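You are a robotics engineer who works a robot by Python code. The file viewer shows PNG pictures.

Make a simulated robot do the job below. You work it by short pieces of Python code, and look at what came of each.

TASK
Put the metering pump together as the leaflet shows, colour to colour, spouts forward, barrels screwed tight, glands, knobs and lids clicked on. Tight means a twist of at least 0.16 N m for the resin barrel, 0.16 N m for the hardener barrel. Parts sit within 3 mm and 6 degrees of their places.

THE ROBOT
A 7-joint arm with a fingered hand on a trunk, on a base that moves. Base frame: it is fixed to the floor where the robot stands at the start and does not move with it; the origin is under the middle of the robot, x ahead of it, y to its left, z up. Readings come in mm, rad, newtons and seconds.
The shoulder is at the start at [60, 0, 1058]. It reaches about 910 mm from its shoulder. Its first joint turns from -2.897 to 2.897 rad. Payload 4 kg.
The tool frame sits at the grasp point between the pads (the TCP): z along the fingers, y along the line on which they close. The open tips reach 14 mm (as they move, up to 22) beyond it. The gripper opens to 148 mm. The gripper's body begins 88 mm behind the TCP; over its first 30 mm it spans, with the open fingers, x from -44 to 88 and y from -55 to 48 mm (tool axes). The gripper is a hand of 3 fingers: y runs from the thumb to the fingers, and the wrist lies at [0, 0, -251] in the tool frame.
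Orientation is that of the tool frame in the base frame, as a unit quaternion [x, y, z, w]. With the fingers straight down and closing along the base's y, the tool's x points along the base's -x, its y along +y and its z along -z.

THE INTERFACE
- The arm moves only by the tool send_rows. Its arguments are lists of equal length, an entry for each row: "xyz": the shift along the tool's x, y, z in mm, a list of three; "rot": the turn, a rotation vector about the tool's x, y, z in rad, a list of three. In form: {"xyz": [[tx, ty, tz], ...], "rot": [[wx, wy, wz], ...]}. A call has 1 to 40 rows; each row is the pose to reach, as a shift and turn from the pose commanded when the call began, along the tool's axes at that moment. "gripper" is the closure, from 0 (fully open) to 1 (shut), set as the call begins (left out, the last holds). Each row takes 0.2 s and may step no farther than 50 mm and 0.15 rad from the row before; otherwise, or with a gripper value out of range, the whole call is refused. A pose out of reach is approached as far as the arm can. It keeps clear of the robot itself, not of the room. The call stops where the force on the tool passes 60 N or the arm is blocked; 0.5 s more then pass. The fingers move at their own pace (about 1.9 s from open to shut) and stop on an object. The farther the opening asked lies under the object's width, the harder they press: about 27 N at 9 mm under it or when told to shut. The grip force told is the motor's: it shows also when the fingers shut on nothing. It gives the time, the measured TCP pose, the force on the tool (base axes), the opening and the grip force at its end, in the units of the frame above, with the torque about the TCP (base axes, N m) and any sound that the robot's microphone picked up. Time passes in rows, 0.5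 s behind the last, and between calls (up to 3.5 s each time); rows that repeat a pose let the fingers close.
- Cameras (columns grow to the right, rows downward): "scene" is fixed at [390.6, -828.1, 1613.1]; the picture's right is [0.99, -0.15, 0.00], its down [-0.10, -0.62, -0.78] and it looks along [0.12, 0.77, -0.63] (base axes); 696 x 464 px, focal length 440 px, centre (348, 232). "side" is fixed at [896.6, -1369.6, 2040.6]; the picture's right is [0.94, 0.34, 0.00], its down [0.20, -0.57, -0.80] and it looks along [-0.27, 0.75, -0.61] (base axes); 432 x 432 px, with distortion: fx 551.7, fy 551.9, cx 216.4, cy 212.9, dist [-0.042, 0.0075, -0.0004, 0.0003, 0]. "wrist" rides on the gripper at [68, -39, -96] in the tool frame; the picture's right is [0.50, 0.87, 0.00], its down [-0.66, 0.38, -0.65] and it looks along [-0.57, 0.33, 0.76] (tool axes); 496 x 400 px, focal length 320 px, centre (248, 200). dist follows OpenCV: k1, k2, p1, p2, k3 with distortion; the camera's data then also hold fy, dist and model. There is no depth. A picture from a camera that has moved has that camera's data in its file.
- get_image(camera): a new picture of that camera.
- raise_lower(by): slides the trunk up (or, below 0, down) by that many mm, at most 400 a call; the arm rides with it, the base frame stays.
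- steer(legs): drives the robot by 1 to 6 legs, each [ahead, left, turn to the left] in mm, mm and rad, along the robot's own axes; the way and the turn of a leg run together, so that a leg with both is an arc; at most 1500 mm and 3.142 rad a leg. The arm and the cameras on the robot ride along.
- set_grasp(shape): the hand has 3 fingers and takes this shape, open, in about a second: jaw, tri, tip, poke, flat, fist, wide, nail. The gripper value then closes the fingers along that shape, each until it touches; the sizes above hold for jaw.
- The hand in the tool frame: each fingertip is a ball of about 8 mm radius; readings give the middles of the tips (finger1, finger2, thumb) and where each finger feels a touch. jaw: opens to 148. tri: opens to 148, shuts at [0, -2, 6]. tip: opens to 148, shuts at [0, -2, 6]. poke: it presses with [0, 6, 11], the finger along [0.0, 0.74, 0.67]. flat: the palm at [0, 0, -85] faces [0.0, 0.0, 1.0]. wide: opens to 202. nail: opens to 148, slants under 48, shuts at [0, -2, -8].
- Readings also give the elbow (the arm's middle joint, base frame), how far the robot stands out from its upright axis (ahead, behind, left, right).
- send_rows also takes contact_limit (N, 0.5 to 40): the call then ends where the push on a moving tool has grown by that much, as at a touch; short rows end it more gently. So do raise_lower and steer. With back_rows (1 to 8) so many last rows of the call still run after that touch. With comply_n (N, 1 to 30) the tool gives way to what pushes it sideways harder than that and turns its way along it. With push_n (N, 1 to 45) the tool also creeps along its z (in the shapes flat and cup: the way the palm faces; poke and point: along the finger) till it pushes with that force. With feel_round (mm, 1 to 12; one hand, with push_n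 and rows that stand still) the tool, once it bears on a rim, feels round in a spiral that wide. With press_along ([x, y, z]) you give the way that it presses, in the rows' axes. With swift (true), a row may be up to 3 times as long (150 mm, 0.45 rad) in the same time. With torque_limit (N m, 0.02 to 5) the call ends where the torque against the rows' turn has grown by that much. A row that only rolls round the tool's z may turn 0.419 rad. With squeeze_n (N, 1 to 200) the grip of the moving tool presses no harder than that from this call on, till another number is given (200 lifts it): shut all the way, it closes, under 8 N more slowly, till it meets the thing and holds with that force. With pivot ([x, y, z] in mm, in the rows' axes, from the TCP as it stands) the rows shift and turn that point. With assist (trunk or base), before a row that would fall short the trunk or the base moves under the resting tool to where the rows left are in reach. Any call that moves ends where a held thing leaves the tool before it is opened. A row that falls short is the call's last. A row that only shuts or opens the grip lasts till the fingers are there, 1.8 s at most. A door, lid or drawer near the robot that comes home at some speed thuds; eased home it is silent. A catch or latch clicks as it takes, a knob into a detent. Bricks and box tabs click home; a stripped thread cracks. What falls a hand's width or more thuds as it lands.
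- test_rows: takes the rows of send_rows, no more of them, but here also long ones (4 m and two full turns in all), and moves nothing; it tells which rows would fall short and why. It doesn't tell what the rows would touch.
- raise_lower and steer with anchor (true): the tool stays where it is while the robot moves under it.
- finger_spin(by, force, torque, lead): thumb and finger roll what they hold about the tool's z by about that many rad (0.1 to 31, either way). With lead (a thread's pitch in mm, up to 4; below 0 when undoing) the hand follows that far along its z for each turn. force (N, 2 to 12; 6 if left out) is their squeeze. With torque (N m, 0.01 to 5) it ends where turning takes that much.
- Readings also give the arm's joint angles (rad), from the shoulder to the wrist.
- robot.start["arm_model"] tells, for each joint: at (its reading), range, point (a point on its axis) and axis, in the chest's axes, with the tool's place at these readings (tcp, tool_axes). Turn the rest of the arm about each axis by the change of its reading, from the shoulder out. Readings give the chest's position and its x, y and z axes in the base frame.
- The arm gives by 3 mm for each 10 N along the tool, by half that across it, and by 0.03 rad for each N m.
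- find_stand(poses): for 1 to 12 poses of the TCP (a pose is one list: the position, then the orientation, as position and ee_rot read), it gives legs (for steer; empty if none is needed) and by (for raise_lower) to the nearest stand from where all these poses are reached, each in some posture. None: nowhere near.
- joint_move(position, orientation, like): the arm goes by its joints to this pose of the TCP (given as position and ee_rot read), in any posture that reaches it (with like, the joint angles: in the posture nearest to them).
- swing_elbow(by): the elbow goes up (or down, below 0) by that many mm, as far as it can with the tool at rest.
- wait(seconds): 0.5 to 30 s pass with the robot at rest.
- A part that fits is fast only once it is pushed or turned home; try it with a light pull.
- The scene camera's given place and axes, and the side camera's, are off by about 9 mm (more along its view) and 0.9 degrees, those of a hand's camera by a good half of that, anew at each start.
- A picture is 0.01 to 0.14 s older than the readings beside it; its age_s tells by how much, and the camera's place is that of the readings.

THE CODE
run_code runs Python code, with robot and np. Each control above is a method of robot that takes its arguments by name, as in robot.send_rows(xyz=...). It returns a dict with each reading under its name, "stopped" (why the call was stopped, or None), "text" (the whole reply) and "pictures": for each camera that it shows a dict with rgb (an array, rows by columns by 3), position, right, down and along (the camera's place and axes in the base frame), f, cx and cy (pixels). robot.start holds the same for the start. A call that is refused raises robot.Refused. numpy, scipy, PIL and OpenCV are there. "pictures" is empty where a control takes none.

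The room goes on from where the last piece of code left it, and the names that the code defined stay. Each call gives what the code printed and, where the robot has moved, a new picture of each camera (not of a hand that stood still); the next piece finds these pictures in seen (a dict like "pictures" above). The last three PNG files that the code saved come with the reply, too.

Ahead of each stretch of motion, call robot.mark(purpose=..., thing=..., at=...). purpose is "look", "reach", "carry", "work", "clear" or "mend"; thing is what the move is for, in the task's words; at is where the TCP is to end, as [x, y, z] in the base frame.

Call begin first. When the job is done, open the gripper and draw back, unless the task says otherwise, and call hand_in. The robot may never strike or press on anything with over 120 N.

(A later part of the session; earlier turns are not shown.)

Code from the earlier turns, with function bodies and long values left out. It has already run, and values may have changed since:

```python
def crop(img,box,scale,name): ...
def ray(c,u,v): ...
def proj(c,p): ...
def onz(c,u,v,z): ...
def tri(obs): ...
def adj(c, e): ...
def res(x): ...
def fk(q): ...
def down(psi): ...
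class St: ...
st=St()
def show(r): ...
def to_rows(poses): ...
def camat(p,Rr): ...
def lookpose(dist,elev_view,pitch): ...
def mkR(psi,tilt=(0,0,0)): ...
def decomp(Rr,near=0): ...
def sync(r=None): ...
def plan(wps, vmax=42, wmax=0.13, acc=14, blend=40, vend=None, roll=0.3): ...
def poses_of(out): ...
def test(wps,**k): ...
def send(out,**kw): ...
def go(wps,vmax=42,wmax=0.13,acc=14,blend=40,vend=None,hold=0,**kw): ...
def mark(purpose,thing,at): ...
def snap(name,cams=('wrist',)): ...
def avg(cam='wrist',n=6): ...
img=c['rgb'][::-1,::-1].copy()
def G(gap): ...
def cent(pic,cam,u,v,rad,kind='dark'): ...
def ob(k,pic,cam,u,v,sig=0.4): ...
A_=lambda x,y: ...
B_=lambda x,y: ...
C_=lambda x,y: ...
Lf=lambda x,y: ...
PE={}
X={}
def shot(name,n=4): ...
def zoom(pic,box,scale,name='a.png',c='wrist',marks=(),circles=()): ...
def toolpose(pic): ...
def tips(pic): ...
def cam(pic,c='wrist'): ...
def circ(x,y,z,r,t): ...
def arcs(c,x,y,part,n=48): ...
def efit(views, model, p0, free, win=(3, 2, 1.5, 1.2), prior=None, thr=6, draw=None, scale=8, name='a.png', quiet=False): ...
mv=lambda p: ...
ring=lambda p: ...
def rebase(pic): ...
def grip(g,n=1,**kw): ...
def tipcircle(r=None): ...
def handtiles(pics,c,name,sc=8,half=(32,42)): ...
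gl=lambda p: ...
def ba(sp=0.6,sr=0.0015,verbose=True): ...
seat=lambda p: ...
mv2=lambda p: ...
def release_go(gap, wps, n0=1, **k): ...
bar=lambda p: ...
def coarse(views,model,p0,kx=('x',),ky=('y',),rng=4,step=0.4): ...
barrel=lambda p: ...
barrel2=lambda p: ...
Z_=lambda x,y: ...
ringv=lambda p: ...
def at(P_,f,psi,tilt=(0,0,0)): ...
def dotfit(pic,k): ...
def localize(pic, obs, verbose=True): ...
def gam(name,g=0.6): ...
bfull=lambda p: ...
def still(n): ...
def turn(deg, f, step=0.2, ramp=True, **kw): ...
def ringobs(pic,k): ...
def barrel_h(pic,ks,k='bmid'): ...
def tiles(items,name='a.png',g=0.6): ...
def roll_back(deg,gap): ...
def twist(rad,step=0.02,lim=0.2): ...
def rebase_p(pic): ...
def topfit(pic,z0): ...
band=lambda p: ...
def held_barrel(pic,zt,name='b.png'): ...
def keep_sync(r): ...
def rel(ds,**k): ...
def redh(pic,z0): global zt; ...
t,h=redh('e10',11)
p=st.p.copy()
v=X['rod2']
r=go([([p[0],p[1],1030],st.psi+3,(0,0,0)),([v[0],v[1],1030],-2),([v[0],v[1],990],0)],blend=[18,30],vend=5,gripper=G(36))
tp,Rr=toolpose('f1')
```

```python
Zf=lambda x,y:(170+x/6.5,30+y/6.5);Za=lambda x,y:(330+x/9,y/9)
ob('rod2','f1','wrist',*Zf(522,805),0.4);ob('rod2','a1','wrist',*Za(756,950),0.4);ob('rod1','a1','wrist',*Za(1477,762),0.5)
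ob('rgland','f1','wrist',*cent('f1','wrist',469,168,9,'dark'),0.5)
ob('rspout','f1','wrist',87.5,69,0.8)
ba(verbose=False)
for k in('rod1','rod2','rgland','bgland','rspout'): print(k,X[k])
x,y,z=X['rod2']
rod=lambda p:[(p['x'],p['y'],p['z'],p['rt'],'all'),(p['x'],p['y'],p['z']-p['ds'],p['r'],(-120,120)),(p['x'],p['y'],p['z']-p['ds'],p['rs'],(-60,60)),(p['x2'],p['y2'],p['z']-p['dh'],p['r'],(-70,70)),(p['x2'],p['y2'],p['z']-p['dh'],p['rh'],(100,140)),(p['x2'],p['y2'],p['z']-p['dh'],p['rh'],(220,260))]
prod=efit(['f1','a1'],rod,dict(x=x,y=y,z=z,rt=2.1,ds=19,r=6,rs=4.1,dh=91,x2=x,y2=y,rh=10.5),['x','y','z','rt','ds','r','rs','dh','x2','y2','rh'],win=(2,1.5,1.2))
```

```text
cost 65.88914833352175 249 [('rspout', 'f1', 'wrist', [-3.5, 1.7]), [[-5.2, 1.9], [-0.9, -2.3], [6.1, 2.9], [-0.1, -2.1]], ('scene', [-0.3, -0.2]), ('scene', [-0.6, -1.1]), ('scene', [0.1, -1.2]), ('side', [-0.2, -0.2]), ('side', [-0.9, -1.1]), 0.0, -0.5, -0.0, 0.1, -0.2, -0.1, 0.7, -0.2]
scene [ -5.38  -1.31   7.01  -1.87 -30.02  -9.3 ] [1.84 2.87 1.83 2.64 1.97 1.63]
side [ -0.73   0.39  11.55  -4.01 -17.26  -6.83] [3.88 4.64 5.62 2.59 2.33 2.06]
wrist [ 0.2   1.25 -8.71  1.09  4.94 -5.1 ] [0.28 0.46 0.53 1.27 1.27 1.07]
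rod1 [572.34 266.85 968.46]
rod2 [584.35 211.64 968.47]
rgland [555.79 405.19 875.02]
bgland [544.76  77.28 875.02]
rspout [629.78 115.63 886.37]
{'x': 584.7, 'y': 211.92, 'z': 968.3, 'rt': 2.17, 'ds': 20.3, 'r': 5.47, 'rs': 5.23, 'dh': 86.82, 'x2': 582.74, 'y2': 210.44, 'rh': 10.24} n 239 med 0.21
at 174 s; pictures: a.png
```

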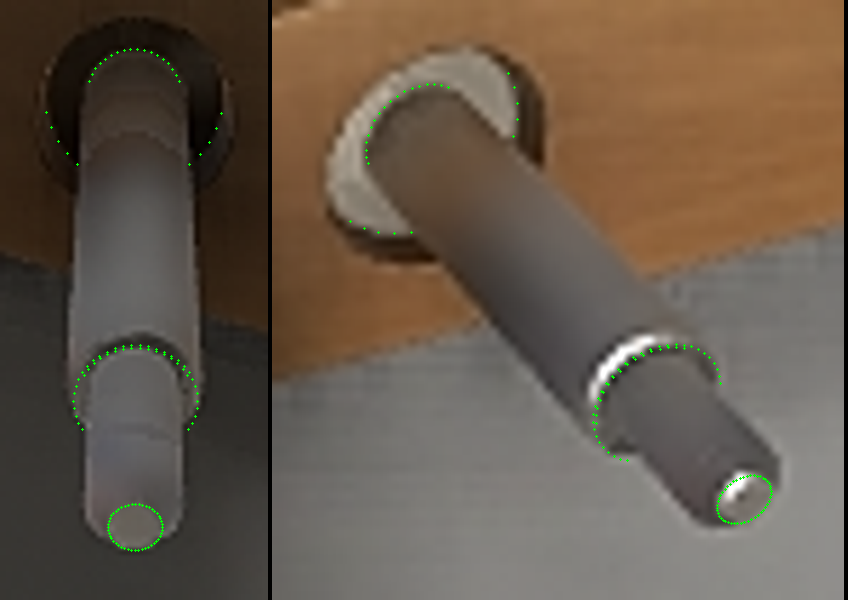

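```python
rod=lambda p:[(p['x'],p['y'],p['z'],p['rt'],'all'),(p['x'],p['y'],p['z']-p['ds'],p['r'],(-120,120)),(p['x'],p['y'],p['z']-p['ds'],p['rs'],(-60,60)),(p['x']+p['dx'],p['y']+p['dy'],p['z']-p['dh'],p['r'],(-70,70)),(p['x']+p['dx'],p['y']+p['dy'],p['z']-p['dh'],p['rh'],(95,125)),(p['x']+p['dx'],p['y']+p['dy'],p['z']-p['dh'],p['rh'],(235,265))]
prod=efit(['f1','a1'],rod,dict(x=584.7,y=211.9,z=968.3,rt=2.17,ds=22,r=6,rs=4.1,dh=90.5,dx=0,dy=0,rh=10.5),['x','y','z','ds','dh','rh','rs'],win=(1.2,1.2))
prod2=efit(['f1','a1'],rod,prod,['x','y','z','ds','dh','rh','dx','dy'],win=(1.2,1.2),name='b.png')
```

```text
{'x': 584.34, 'y': 211.63, 'z': 968.99, 'ds': 21.65, 'dh': 91.03, 'rh': 10.2, 'rs': 4.5} n 235 med 0.26
{'x': 584.92, 'y': 211.99, 'z': 967.99, 'ds': 21.88, 'dh': 86.99, 'rh': 10.04, 'dx': -1.54, 'dy': -1.07} n 238 med 0.19
at 174 s; pictures: a.png, b.png
```

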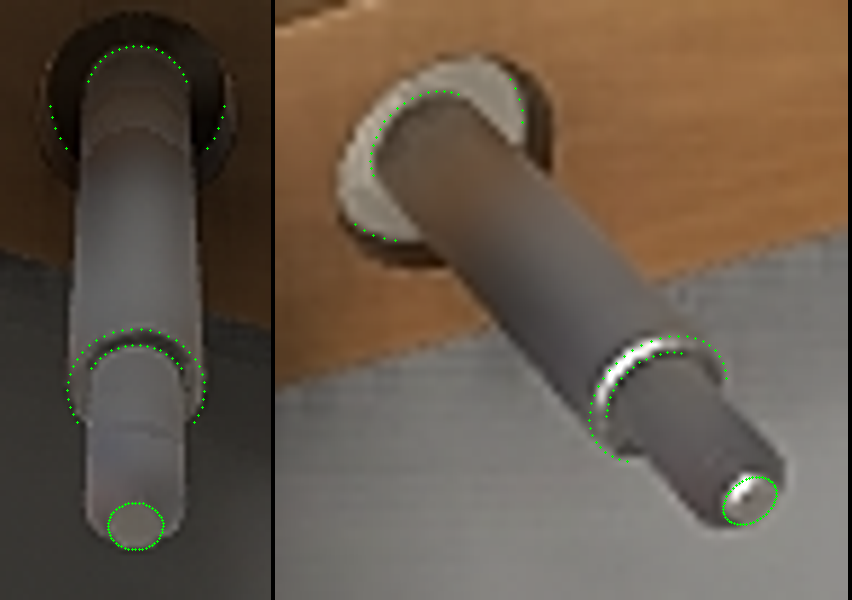

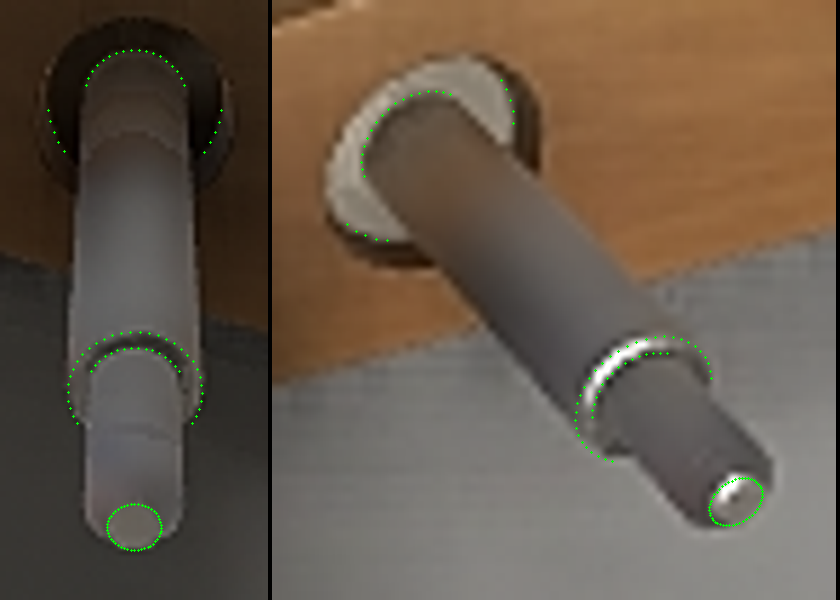

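```python
rebase_p('f1');tgt=[584.3,211.6,942.5]
r=go([([584.3,211.6,975],0,(0,0,0)),(tgt,0)],vmax=16,acc=8,vend=4,blend=10,gripper=G(26))
r=grip(1.0,squeeze_n=10)
shot('f2');print(toolpose('f2')[0])
zoom('f2',(190,70,310,270),5,'c.png')
ok=5<r['finger_gap']<14 and all(t is not None for t in r.get('touch',[None]))
if ok:
    b=X['rmid'];p=st.p.copy();L_=p[2]-862.5
    mark('carry','plunger',[b[0],b[1],b[2]+24+L_])
    r=go([([p[0],p[1],p[2]+40],0),([p[0],p[1],1095],0),([b[0],b[1],1095],-20),([b[0],b[1],b[2]+70+L_+9],-20)],acc=9,blend=[10,60,18],vend=4)
    shot('f3');zoom('f3',(190,50,310,270),5)
    zoom('f3',(385,215,435,325),10,'b.png','scene')
```

```text
t 175.0 stop None pos [584.2, 209.7, 941.5] F [0.2, -0.2, 0.4] T [-0.01, -0.01, 0.01] gap 25.6 ff 0.0
   q [-0.197, 0.574, 0.44, 1.576, -0.279, 1.049, -0.85] tips [[17.6, 10.1, 5.3], [-18.7, 9.7, 5.6], [0.0, -21.0, 6.9]]
    {"joints allow a turn about the tool's z of": [4.712, -2.618]}
t 176.3 stop None pos [584.2, 209.7, 941.5] F [0.2, -0.2, 0.6] T [0.02, -0.01, 0.0] gap 7.5 ff 6.7
   q [-0.195, 0.574, 0.44, 1.578, -0.279, 1.049, -0.85] tips [[11.0, 6.0, 5.6], [-9.9, 6.5, 5.0], [-0.5, -11.1, 6.1]]
    {'mean force': [-0.3, -0.16, 0.02], 'touch': [[6.2, 2.9, 6.1], [-5.5, 4.0, 5.2], [0.3, -5.2, 5.9]], "joints allow a turn about the tool's z of": [4.712, -2.618]}
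[585.32 210.78 942.57]
t 180.8 stop None pos [559.8, -259.8, 1070.3] F [0.4, 0.0, -0.9] T [0.01, -0.02, 0.02] gap 8.7 ff 7.4
   q [0.583, 0.349, 0.108, 1.464, -0.037, 1.328, -1.691] tips [[11.0, 6.0, 5.6], [-9.9, 6.5, 5.0], [-0.9, -10.7, 5.4]]
    {'touch': [[6.4, 3.3, 5.2], [-6.4, 3.3, 4.9], [1.1, -5.4, 4.8]], "joints allow a turn about the tool's z of": [5.411, -1.396]}
at 181 s; pictures: scene, wrist, side, c.png, a.png, b.png
```

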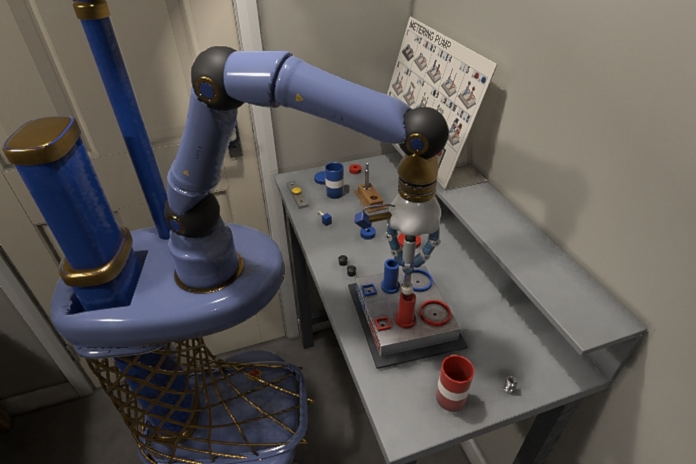

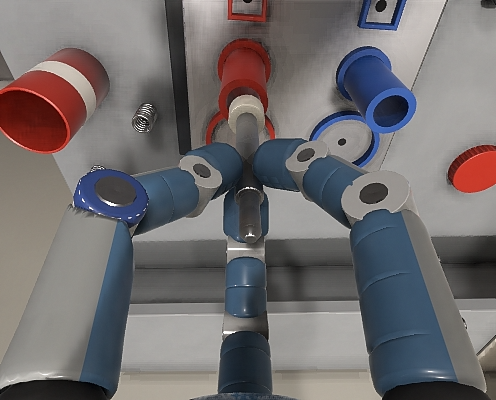

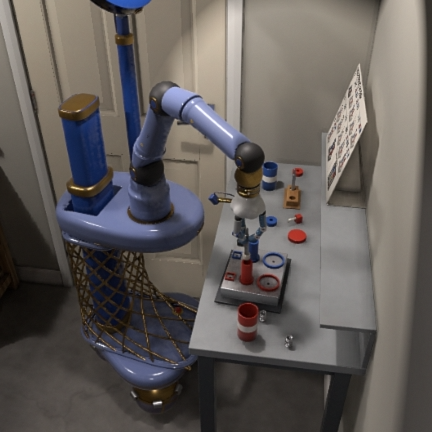

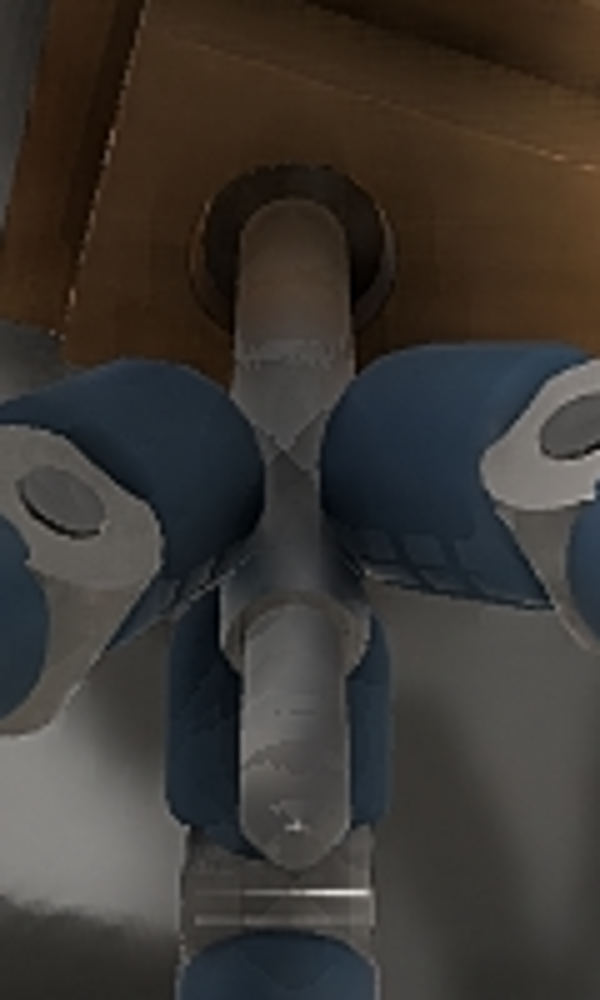

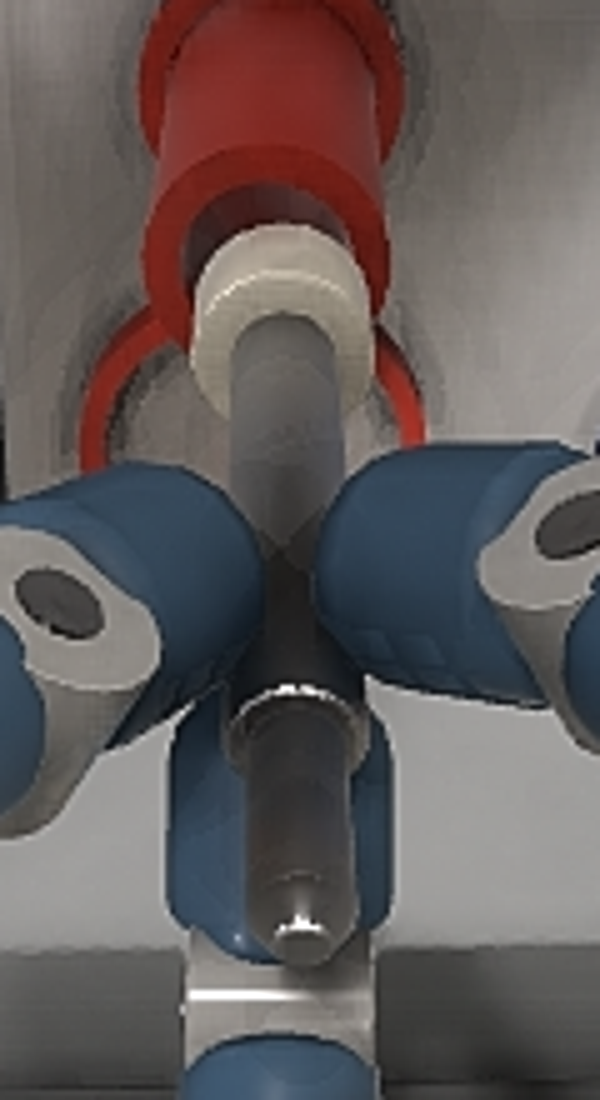

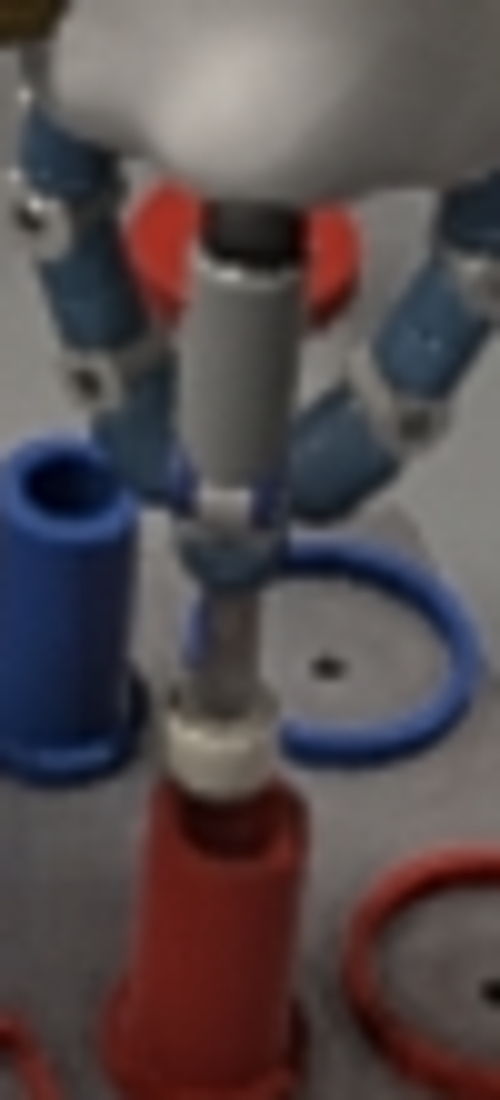

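```python
localize('f3',{k:dotfit('f3',k)[0] for k in('rsq','bsq','bbig')})
tp,Rr=toolpose('f3');b=X['rmid']
btop=lambda p:[(p['x'],p['y'],p['z'],11.0,(-80,80)),(p['x'],p['y'],p['z'],15.95,(-110,110))]
qb=efit(['f3'],btop,dict(x=b[0],y=b[1],z=b[2]+70),['x','y'],win=(2,1.2),draw=False)
hole=lambda p:[(p['x'],p['y'],p['z'],p['r'],(-120,120))]
qh=efit(['f1','a1','f2'],hole,dict(x=583.5,y=211,z=884,r=11.3),['x','y','z','r'],win=(2.5,1.5,1.2),name='c.png')
head=lambda p:[(p['x'],p['y'],p['z'],p['rh'],(-125,125)),(p['x'],p['y'],p['z'],p['r'],(-70,70)),(p['x'],p['y'],p['z']-p['hh'],p['rh'],(-60,60))]
z0=tp[2]-(942.3-879.3)
q0=coarse(['f3'],head,dict(x=tp[0],y=tp[1],z=z0,rh=10.3,r=6,hh=14),rng=3)
qq=efit(['f3'],head,q0,['x','y','rh','r','hh'],win=(2,1.2),name='a.png');print(z0,tp)
for dz in(-2,0,2):
    q1=efit(['f3'],head,dict(qq,z=z0+dz,x=qq['x']-dz*.48),['x','y','rh','r','hh'],win=(2,1.2),draw=False)
    u=proj(cam('f3','scene'),[q1['x'],q1['y'],q1['z']-q1['hh']/2]);print(dz,(u-[385,215])*10)
print((proj(cam('f3','scene'),[qb['x'],qb['y'],qb['z']])-[385,215])*10)
zoom('f3',(392,278,422,308),36,'b.png','scene',circles=[(qb['x'],qb['y'],qb['z'],16),(qq['x'],qq['y'],qq['z'],qq['rh']),(qq['x'],qq['y'],qq['z']-qq['hh'],qq['rh'])])
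```

```text
f3 PE [-0.12  0.14  0.29 -1.12 -0.01  0.38] res [-0.02 -0.   -0.02  0.16  0.09 -0.14] tool [ 561.02 -258.87 1070.14]
{'x': 565.57, 'y': -260.08} n 51 med 0.18
{'x': 581.72, 'y': 209.56, 'z': 888.21, 'r': 9.73} n 92 med 0.27
{'x': 564.03, 'y': -258.21, 'rh': 10.34, 'r': 6.16, 'hh': 14.57} n 69 med 0.18
1007.1354147344493 [ 561.02 -258.87 1070.14]
{'x': 565.05, 'y': -258.03, 'rh': 10.47, 'r': 6.24, 'hh': 14.74} n 69 med 0.18
-2 [231.41 740.7 ]
{'x': 564.01, 'y': -258.21, 'rh': 10.4, 'r': 6.15, 'hh': 14.38} n 70 med 0.19
0 [227.09 733.93]
{'x': 563.07, 'y': -258.38, 'rh': 10.26, 'r': 6.13, 'hh': 14.42} n 68 med 0.16
2 [223.18 727.77]
[229.21 816.36]
at 181 s; pictures: c.png, a.png, b.png
```

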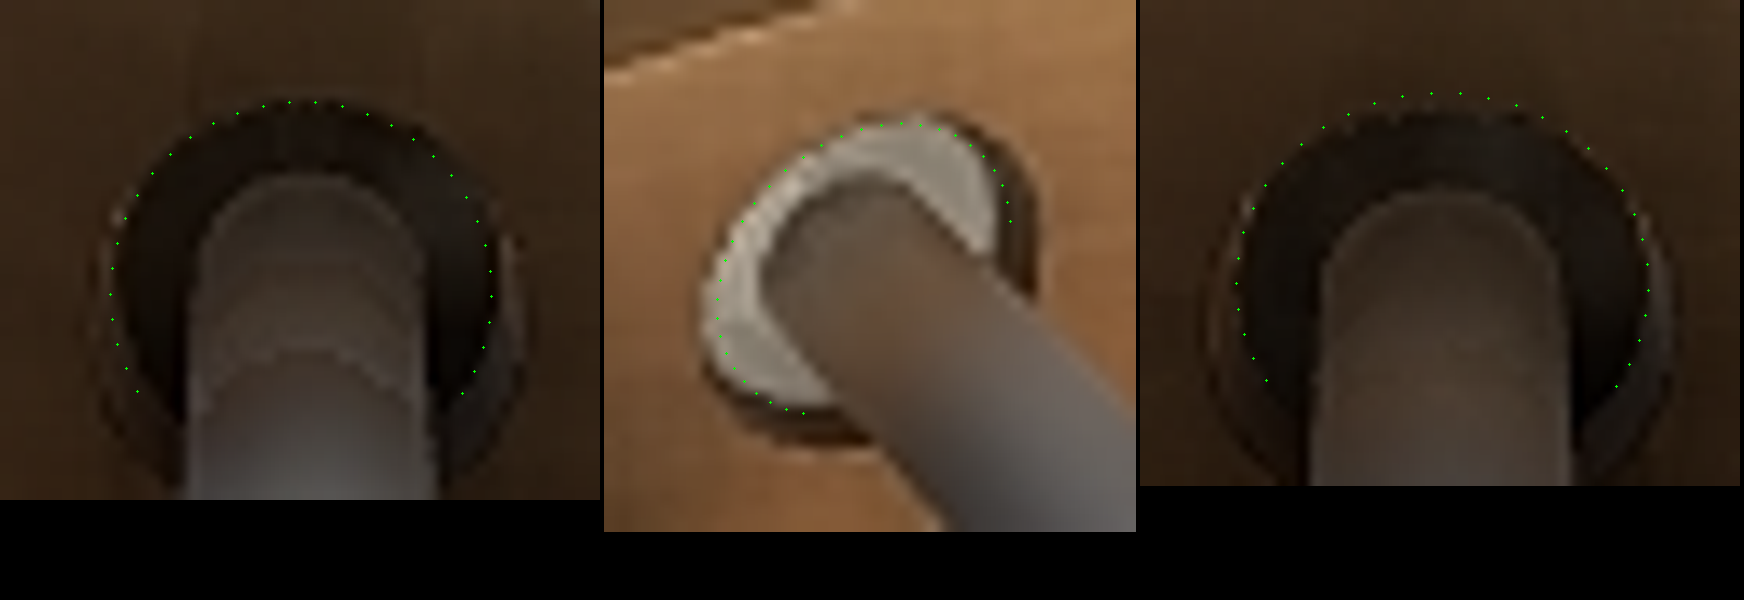

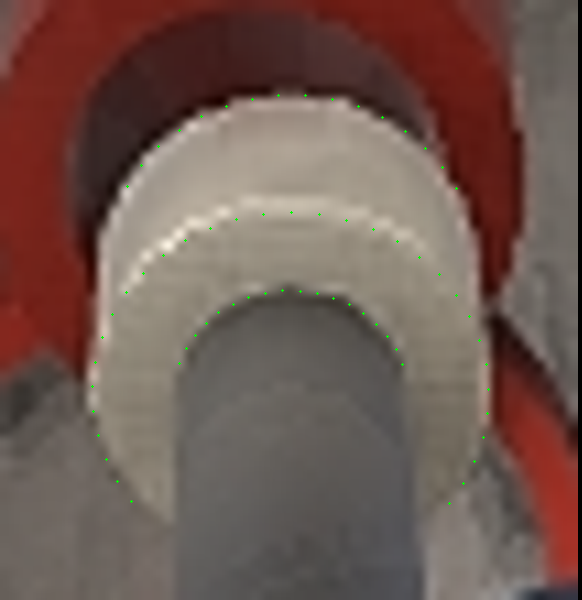

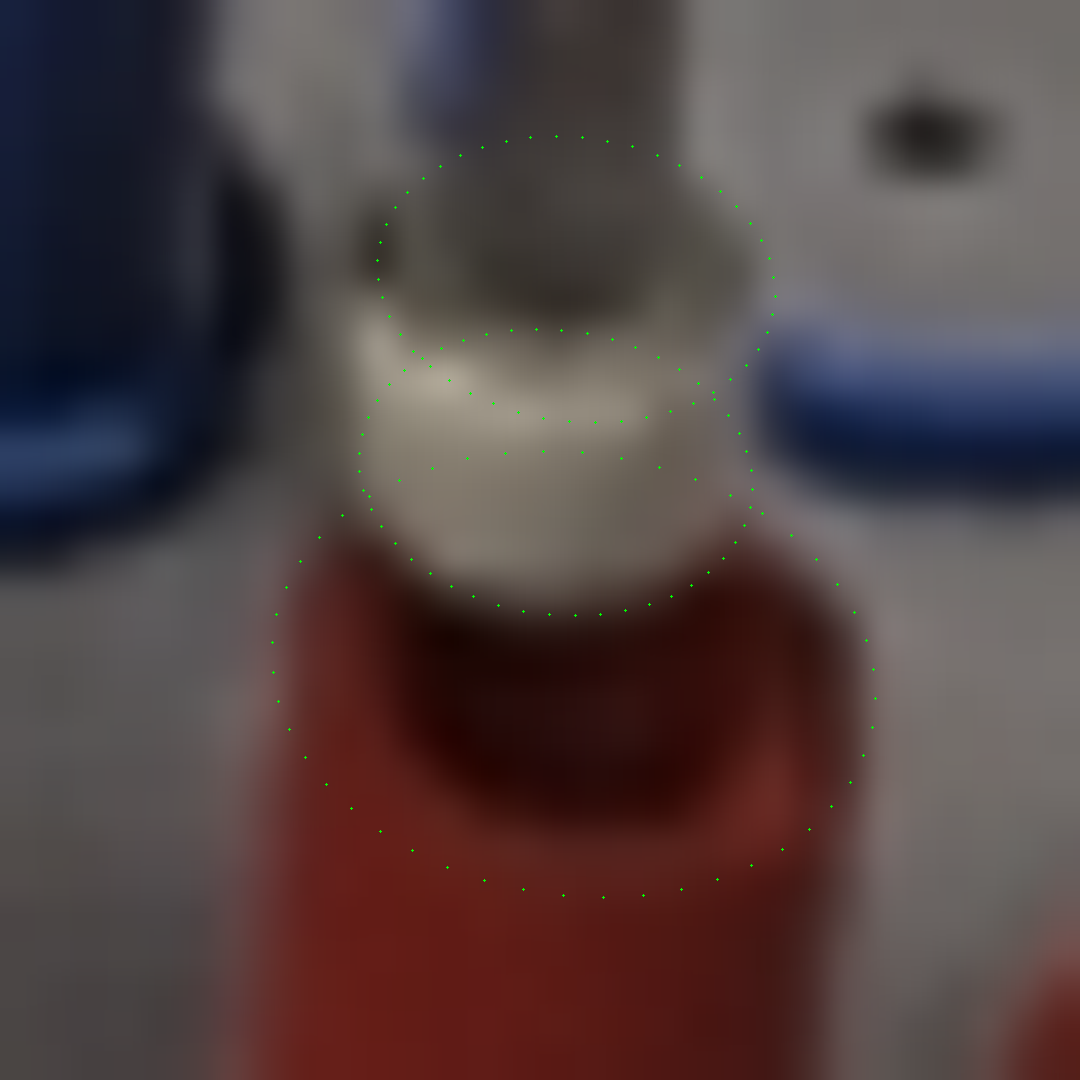

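```python
def held_rod(pic,ztop,name='a.png'):
    tp,Rr=toolpose(pic);zt_=tp[2]+ztop
    sh=lambda p:[(p['x'],p['y'],p['z'],6.0,(-115,115)),(p['x'],p['y'],p['z'],4.2,(-60,60))]
    q1=coarse([pic],sh,dict(x=tp[0],y=tp[1],z=zt_-21.8),rng=2.4,step=.3);q1=efit([pic],sh,q1,['x','y'],win=(1.5,1.2),name='c.png',quiet=True)
    q0=coarse([pic],head,dict(x=tp[0],y=tp[1],z=zt_-87.7,rh=10.3,r=6.13,hh=14.4),rng=4);q0=efit([pic],head,q0,['x','y'],win=(1.5,1.2),name=name,quiet=True)
    S_=Rr.inv().apply(np.array([q1['x'],q1['y'],q1['z']])-tp);H=Rr.inv().apply(np.array([q0['x'],q0['y'],q0['z']])-tp)
    a=(H-S_)/np.linalg.norm(H-S_);print('shoulder',S_,'head',H,'axis deg',np.degrees(a[:2]));return S_,H,a
S_,H,a=held_rod('f3',26)
def upright(a,psi):
    # tilt (base rotvec) that turns the held axis a (tool frame) straight down
    w=down(psi).apply(a);ax=np.cross(w,[0,0,-1.]);n=np.linalg.norm(ax);return ax/n*np.arcsin(n)
print(upright(a,-20),decomp(Rr))
```

```text
shoulder [-0.2   2.57 -4.2 ] head [-1.95  1.23 61.7 ] axis deg [-1.53 -1.17]
[0.03 0.02 0.  ] (np.float64(-20.12838081687357), array([ 0., -0.,  0.]))
at 181 s; pictures: c.png, a.png
```

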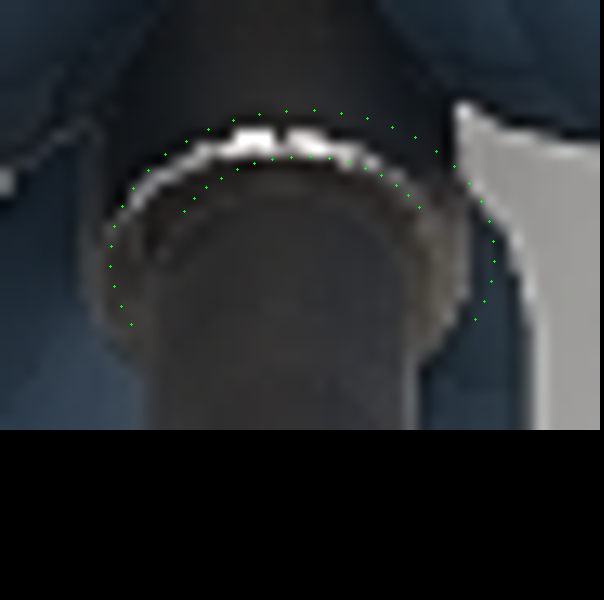

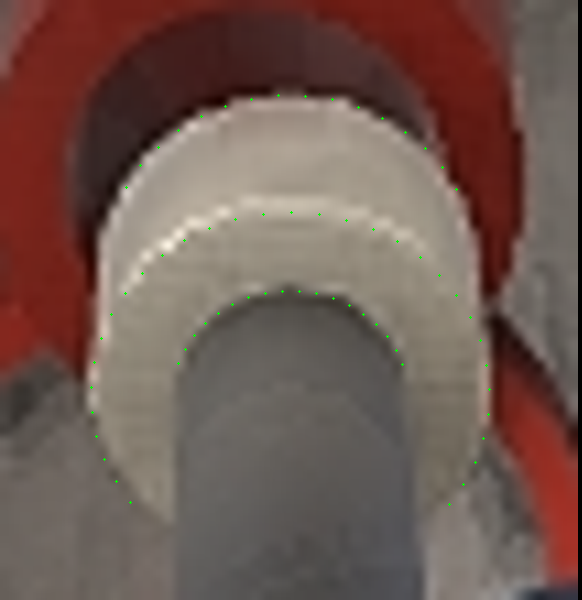

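```python
st.psi-=0.5;st.R=mkR(st.psi,st.tilt)
r=rel([[2.25,-1.75,-4],[2.25,-1.75,-11]],vmax=6,acc=3,vend=2.5,blend=2)
def head_vs_bore(pic,k,zhead,dots):
    localize(pic,{kk:dotfit(pic,kk)[0] for kk in dots});tp,Rr=toolpose(pic);b=X[k]
    qb=efit([pic],lambda p:[(p['x'],p['y'],p['z'],15.95,(-115,115))],dict(x=b[0],y=b[1],z=b[2]+70),['x','y'],win=(1.5,1.2),draw=False,quiet=True)
    q0=coarse([pic],head,dict(x=tp[0],y=tp[1],z=tp[2]-zhead,rh=10.3,r=6.13,hh=14.4),rng=4);q0=efit([pic],head,q0,['x','y'],win=(1.5,1.2),draw=False,quiet=True)
    need=np.array([qb['x']-q0['x'],qb['y']-q0['y'],qb['z']-(q0['z']-14.4)]);print('bore',qb,'need',need)
    cs=[(qb['x'],qb['y'],qb['z'],16),(q0['x'],q0['y'],q0['z'],10.3),(q0['x'],q0['y'],q0['z']-14.4,10.3)]
    u=proj(cam(pic),[q0['x'],q0['y'],q0['z']-8]).astype(int);zoom(pic,(u[0]-35,u[1]-35,u[0]+35,u[1]+30),12,circles=cs+[(qb['x'],qb['y'],qb['z'],11)]);gam('a.png',.8)
    u=proj(cam(pic,'scene'),[q0['x'],q0['y'],q0['z']-12]).astype(int);zoom(pic,(u[0]-14,u[1]-14,u[0]+14,u[1]+16),28,'b.png','scene',circles=cs);gam('b.png',.8)
    return need
shot('f4');need=head_vs_bore('f4','rmid',61.2,('rsq','bsq','bbig'))
```

```text
t 182.0 stop None pos [564.3, -261.1, 1058.3] F [0.6, 0.2, -0.3] T [-0.01, -0.02, 0.0] gap 8.7 ff 7.2
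   q [0.583, 0.367, 0.106, 1.473, -0.038, 1.3, -1.691] tips [[11.0, 6.0, 5.6], [-9.9, 6.5, 5.0], [-0.9, -10.7, 5.4]]
    {'touch': [[6.3, 3.3, 6.2], [-5.3, 4.0, 4.8], [1.1, -5.0, 5.3]], "joints allow a turn about the tool's z of": [5.585, -1.396]}
f4 PE [-1.06  1.3  -0.22  0.93  4.41 -8.09] res [-0.73  0.9   0.84 -0.39 -0.23 -0.51] tool [ 565.66 -261.08 1059.67]
bore {'x': 567.1678359320456, 'y': -260.2073267677394, 'z': np.float64(978.898724256517)} need [-0.46  0.43 -5.17]
at 182 s; pictures: scene, wrist, side, a.png, b.png
```

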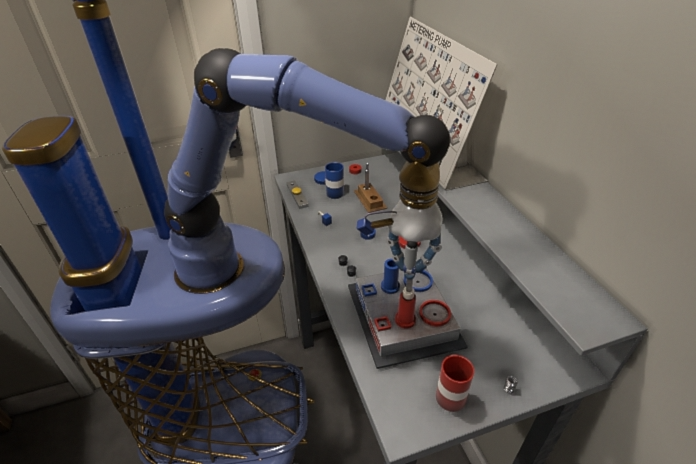

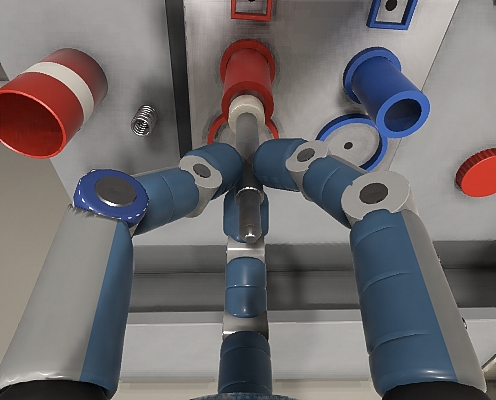

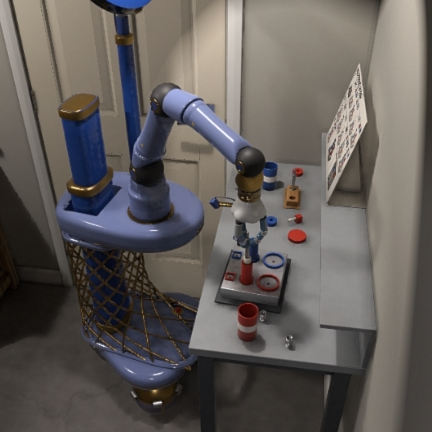

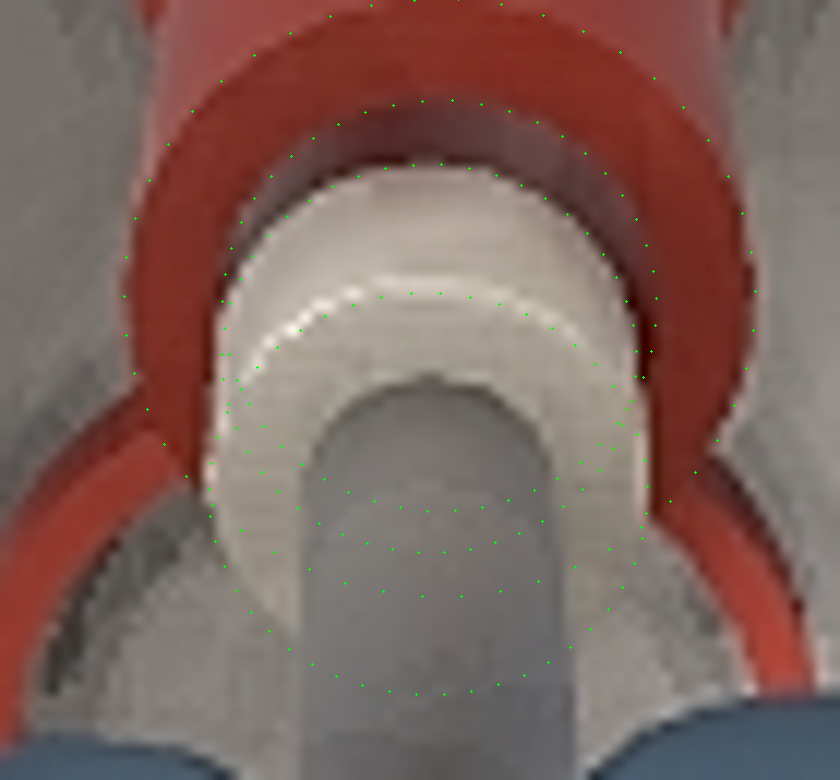

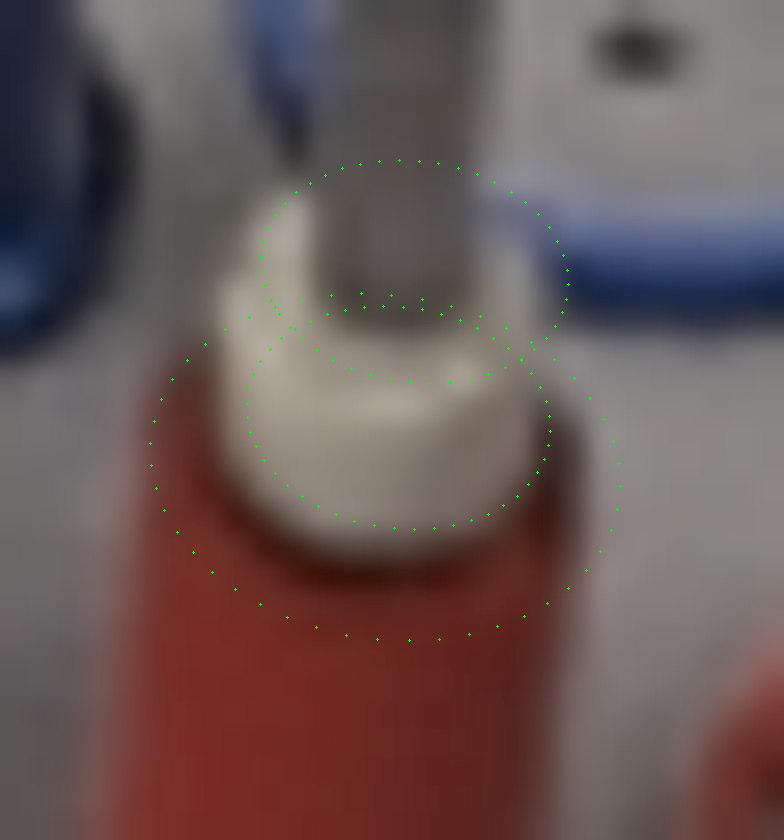

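```python
PE.pop('f4')
def rows_rel(ds,**kw):
    p=st.p.copy();o=(st.psi,st.tilt.copy(),st.R)
    r=send(np.array([np.r_[p+np.array(d,float),st.psi,st.tilt] for d in ds]),**kw);st.psi,st.tilt,st.R=o;return r
z0=st.last['position'][2]
dz=np.cumsum([1.5,2.5,2.5,3,4,5,5,5,5,5,5,3,2.5,2.5,2,2])
r=rows_rel([[-0.5,0.45,-z] for z in dz],contact_limit=3)
print('went',z0-r['position'][2])
shot('f5');zoom('f5',(190,50,310,270),4)
```

```text
t 185.5 stop stopped in row 15: the force on the tool changed by as much as was asked; the commanded pose now lies on the row's line, as far along as the tool got pos [563.7, -260.9, 1009.0] F [-0.9, -0.4, 0.4] T [-0.04, 0.02, 0.02] gap 7.3 ff 8.2
   q [0.585, 0.4, 0.105, 1.58, -0.044, 1.162, -1.689] tips [[11.0, 6.0, 5.6], [-10.4, 5.3, 4.8], [-0.4, -10.6, 6.1]]
    {'touch': [[5.9, 3.1, 6.3], [-5.6, 2.9, 5.5], [0.2, -5.8, 5.7]], "joints allow a turn about the tool's z of": [5.585, -1.396], 'stopped in row 15': "the force on the tool changed by as much as was asked; the commanded pose now lies on the row's line, as far along as the tool got"}
went 49.299999999999955
at 186 s; pictures: scene, wrist, side, a.png
```

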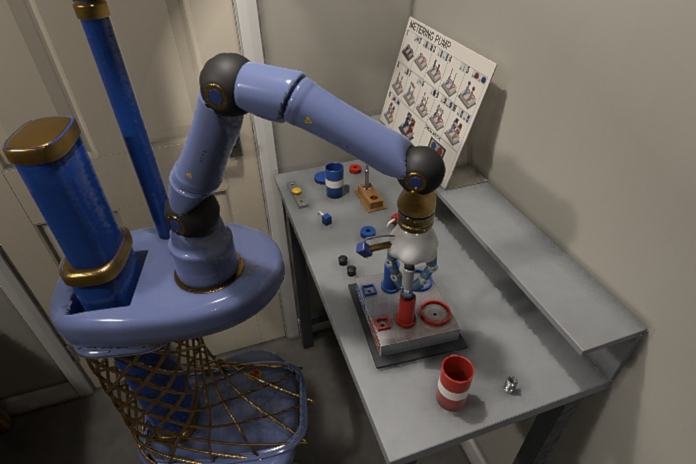

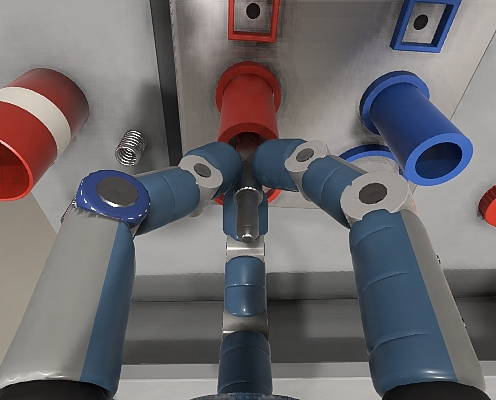

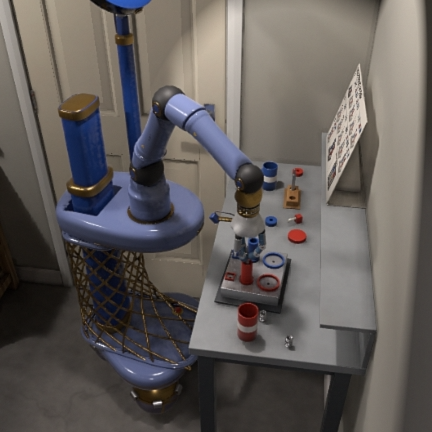

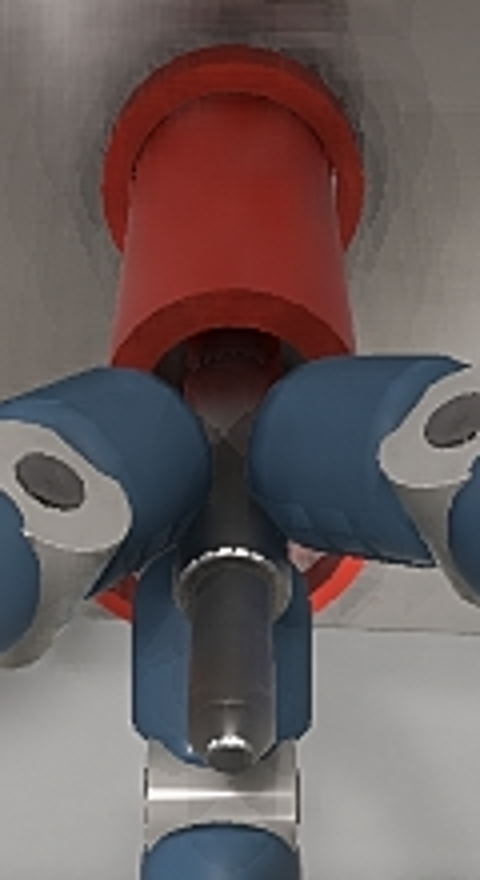

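```python
v=X['rod1'];p=st.p.copy()
mark('clear','plunger',[p[0],p[1],1070])
r=grip(G(30));sync()
mark('reach','plunger',[v[0],v[1],942.5])
r=go([([p[0],p[1],1080],-20,(0,0,0)),([v[0],v[1],1050],0),([v[0],v[1],990],0)],blend=[18,30],vend=5)
shot('g1');tp,Rr=toolpose('g1');print(tp,decomp(Rr))
rodv=lambda p:[(p['x'],p['y'],p['z'],2.17,'all'),(p['x'],p['y'],p['z']-21.8,6,(-120,120)),(p['x'],p['y'],p['z']-21.8,4.3,(-60,60))]
q=coarse(['g1'],rodv,dict(x=v[0],y=v[1],z=968.3),rng=2);q=efit(['g1'],rodv,q,['x','y'],win=(1.5,1.2))
b=X['rmid'];zoom('g1',(385,245,435,330),12,'b.png','scene',circles=[(b[0],b[1],b[2]+70,16),(b[0],b[1],1036,2.2),(b[0],b[1],1014,6)]);gam('b.png',.8)
```

```text
t 186.9 stop None pos [563.7, -260.9, 1009.0] F [0.4, -0.1, 0.0] T [-0.03, 0.04, 0.0] gap 29.0 ff 0.1
   q [0.583, 0.4, 0.105, 1.58, -0.044, 1.162, -1.689] tips [[20.3, 10.9, 6.0], [-19.9, 10.9, 5.9], [0.0, -22.6, 5.6]]
    {'mean force': [-0.03, 0.03, 0.24], "joints allow a turn about the tool's z of": [5.585, -1.396]}
t 191.2 stop None pos [575.4, 266.2, 988.5] F [0.4, -0.1, -0.1] T [0.02, 0.0, 0.01] gap 29.0 ff 0.1
   q [-0.316, 0.588, 0.443, 1.401, -0.258, 1.21, -0.78] tips [[20.3, 10.9, 6.0], [-19.9, 10.9, 5.9], [0.0, -22.6, 5.6]]
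    {"joints allow a turn about the tool's z of": [4.538, -2.618]}
[574.44 266.86 989.42] (np.float64(-0.29186330891182316), array([-0.,  0.,  0.]))
{'x': 572.96, 'y': 267.31} n 86 med 0.22
at 191 s; pictures: scene, wrist, side, a.png, b.png
```

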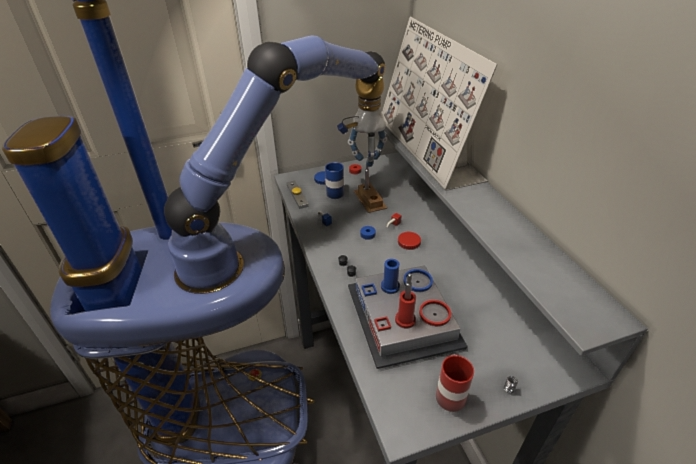

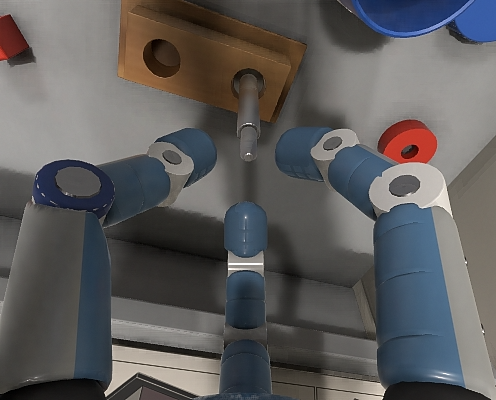

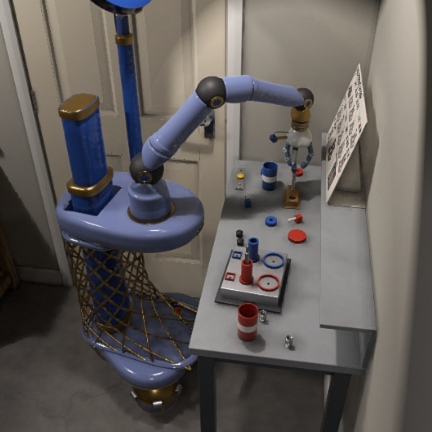

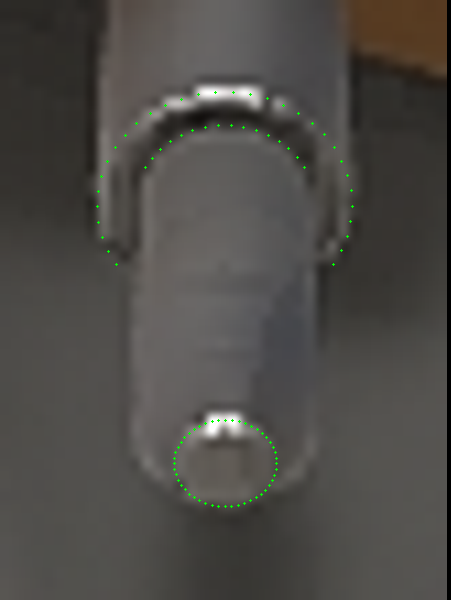

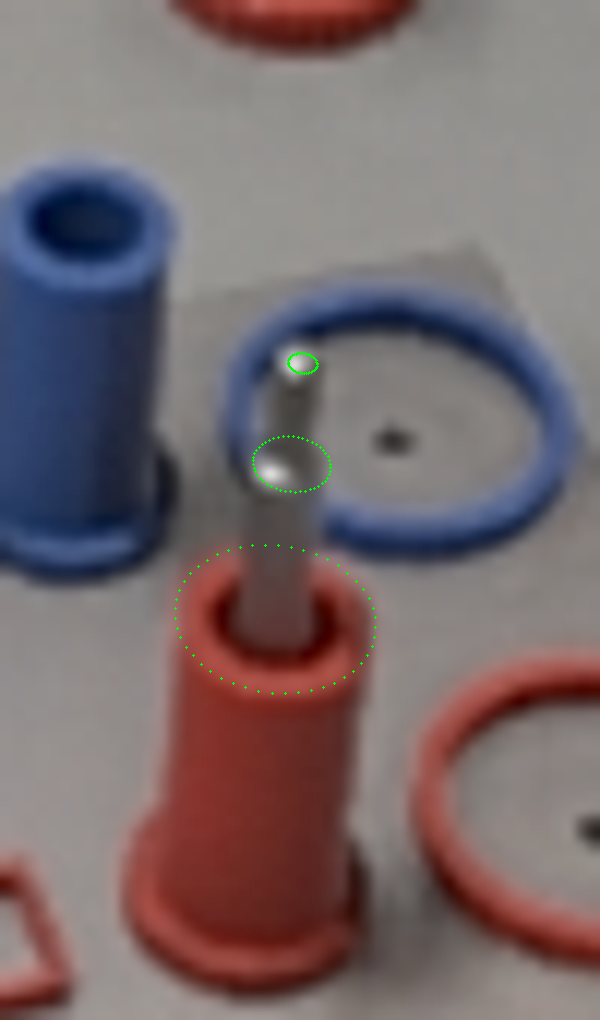

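```python
st.psi-=0.28;st.R=mkR(st.psi,st.tilt)
rebase_p('g1');tgt=[q['x']-.2,q['y']-.1,942.5]
r=go([([tgt[0],tgt[1],975],),(tgt,)],vmax=16,acc=8,vend=4,blend=10,gripper=G(26))
r=grip(1.0,squeeze_n=10)
shot('g2');t2=(toolpose('g2')[0]+r['position'])/2;print(t2)
ok=5<r['finger_gap']<14 and all(t is not None for t in r.get('touch',[None]))
if ok:
    b=X['bmid'];p=st.p.copy();zhead=t2[2]-942.1+61.6;L_=zhead+14.4
    mark('carry','plunger',[b[0],b[1],b[2]+24+L_])
    r=go([([p[0],p[1],p[2]+40],),([p[0],p[1],1095],),([b[0],b[1],1095],-20),([b[0],b[1],b[2]+70+L_+7],-20)],acc=9,blend=[10,60,18],vend=3)
    shot('g3');need=head_vs_bore('g3','bmid',zhead,('rbig',))
```

```text
t 192.5 stop None pos [573.7, 266.3, 940.4] F [-0.5, 1.4, -0.1] T [0.02, 0.0, 0.01] gap 26.3 ff 0.1
   q [-0.323, 0.632, 0.426, 1.478, -0.281, 1.091, -0.761] tips [[18.0, 10.7, 5.8], [-18.6, 10.2, 6.3], [-0.1, -20.7, 5.6]]
    {"joints allow a turn about the tool's z of": [4.538, -2.618]}
t 194.0 stop None pos [573.7, 266.3, 940.4] F [-0.5, -0.6, -0.4] T [-0.01, -0.01, -0.02] gap 7.3 ff 7.1
   q [-0.323, 0.632, 0.426, 1.478, -0.279, 1.091, -0.761] tips [[8.2, 6.2, 5.5], [-10.7, 6.8, 6.2], [0.5, -10.8, 5.9]]
    {'mean force': [0.11, 0.03, 0.02], 'touch': [[5.1, 2.9, 5.9], [-6.0, 2.9, 5.1], [-0.1, -6.1, 5.6]], "joints allow a turn about the tool's z of": [4.538, -2.618]}
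[573.61 266.44 942.  ]
t 198.5 stop None pos [554.1, -164.9, 1060.0] F [0.7, 0.6, -0.5] T [-0.01, 0.02, 0.0] gap 7.1 ff 7.3
   q [0.414, 0.225, 0.117, 1.667, -0.033, 1.251, -1.515] tips [[10.1, 6.1, 5.0], [-10.2, 5.9, 5.6], [0.5, -10.8, 5.9]]
    {'touch': [[5.6, 3.3, 5.9], [-6.1, 3.4, 5.0], [-0.3, -5.9, 5.4]], "joints allow a turn about the tool's z of": [4.712, -1.571]}
g3 PE [-0.71 -0.75  0.2   0.49 -1.06 -0.27] res [-0.03  0.01] tool [ 554.66 -164.39 1061.07]
bore {'x': 554.241858880632, 'y': -164.3178201135266, 'z': np.float64(978.8744940475513)} need [-2.02  0.23 -6.3 ]
at 198 s; pictures: scene, wrist, side, a.png, b.png
```

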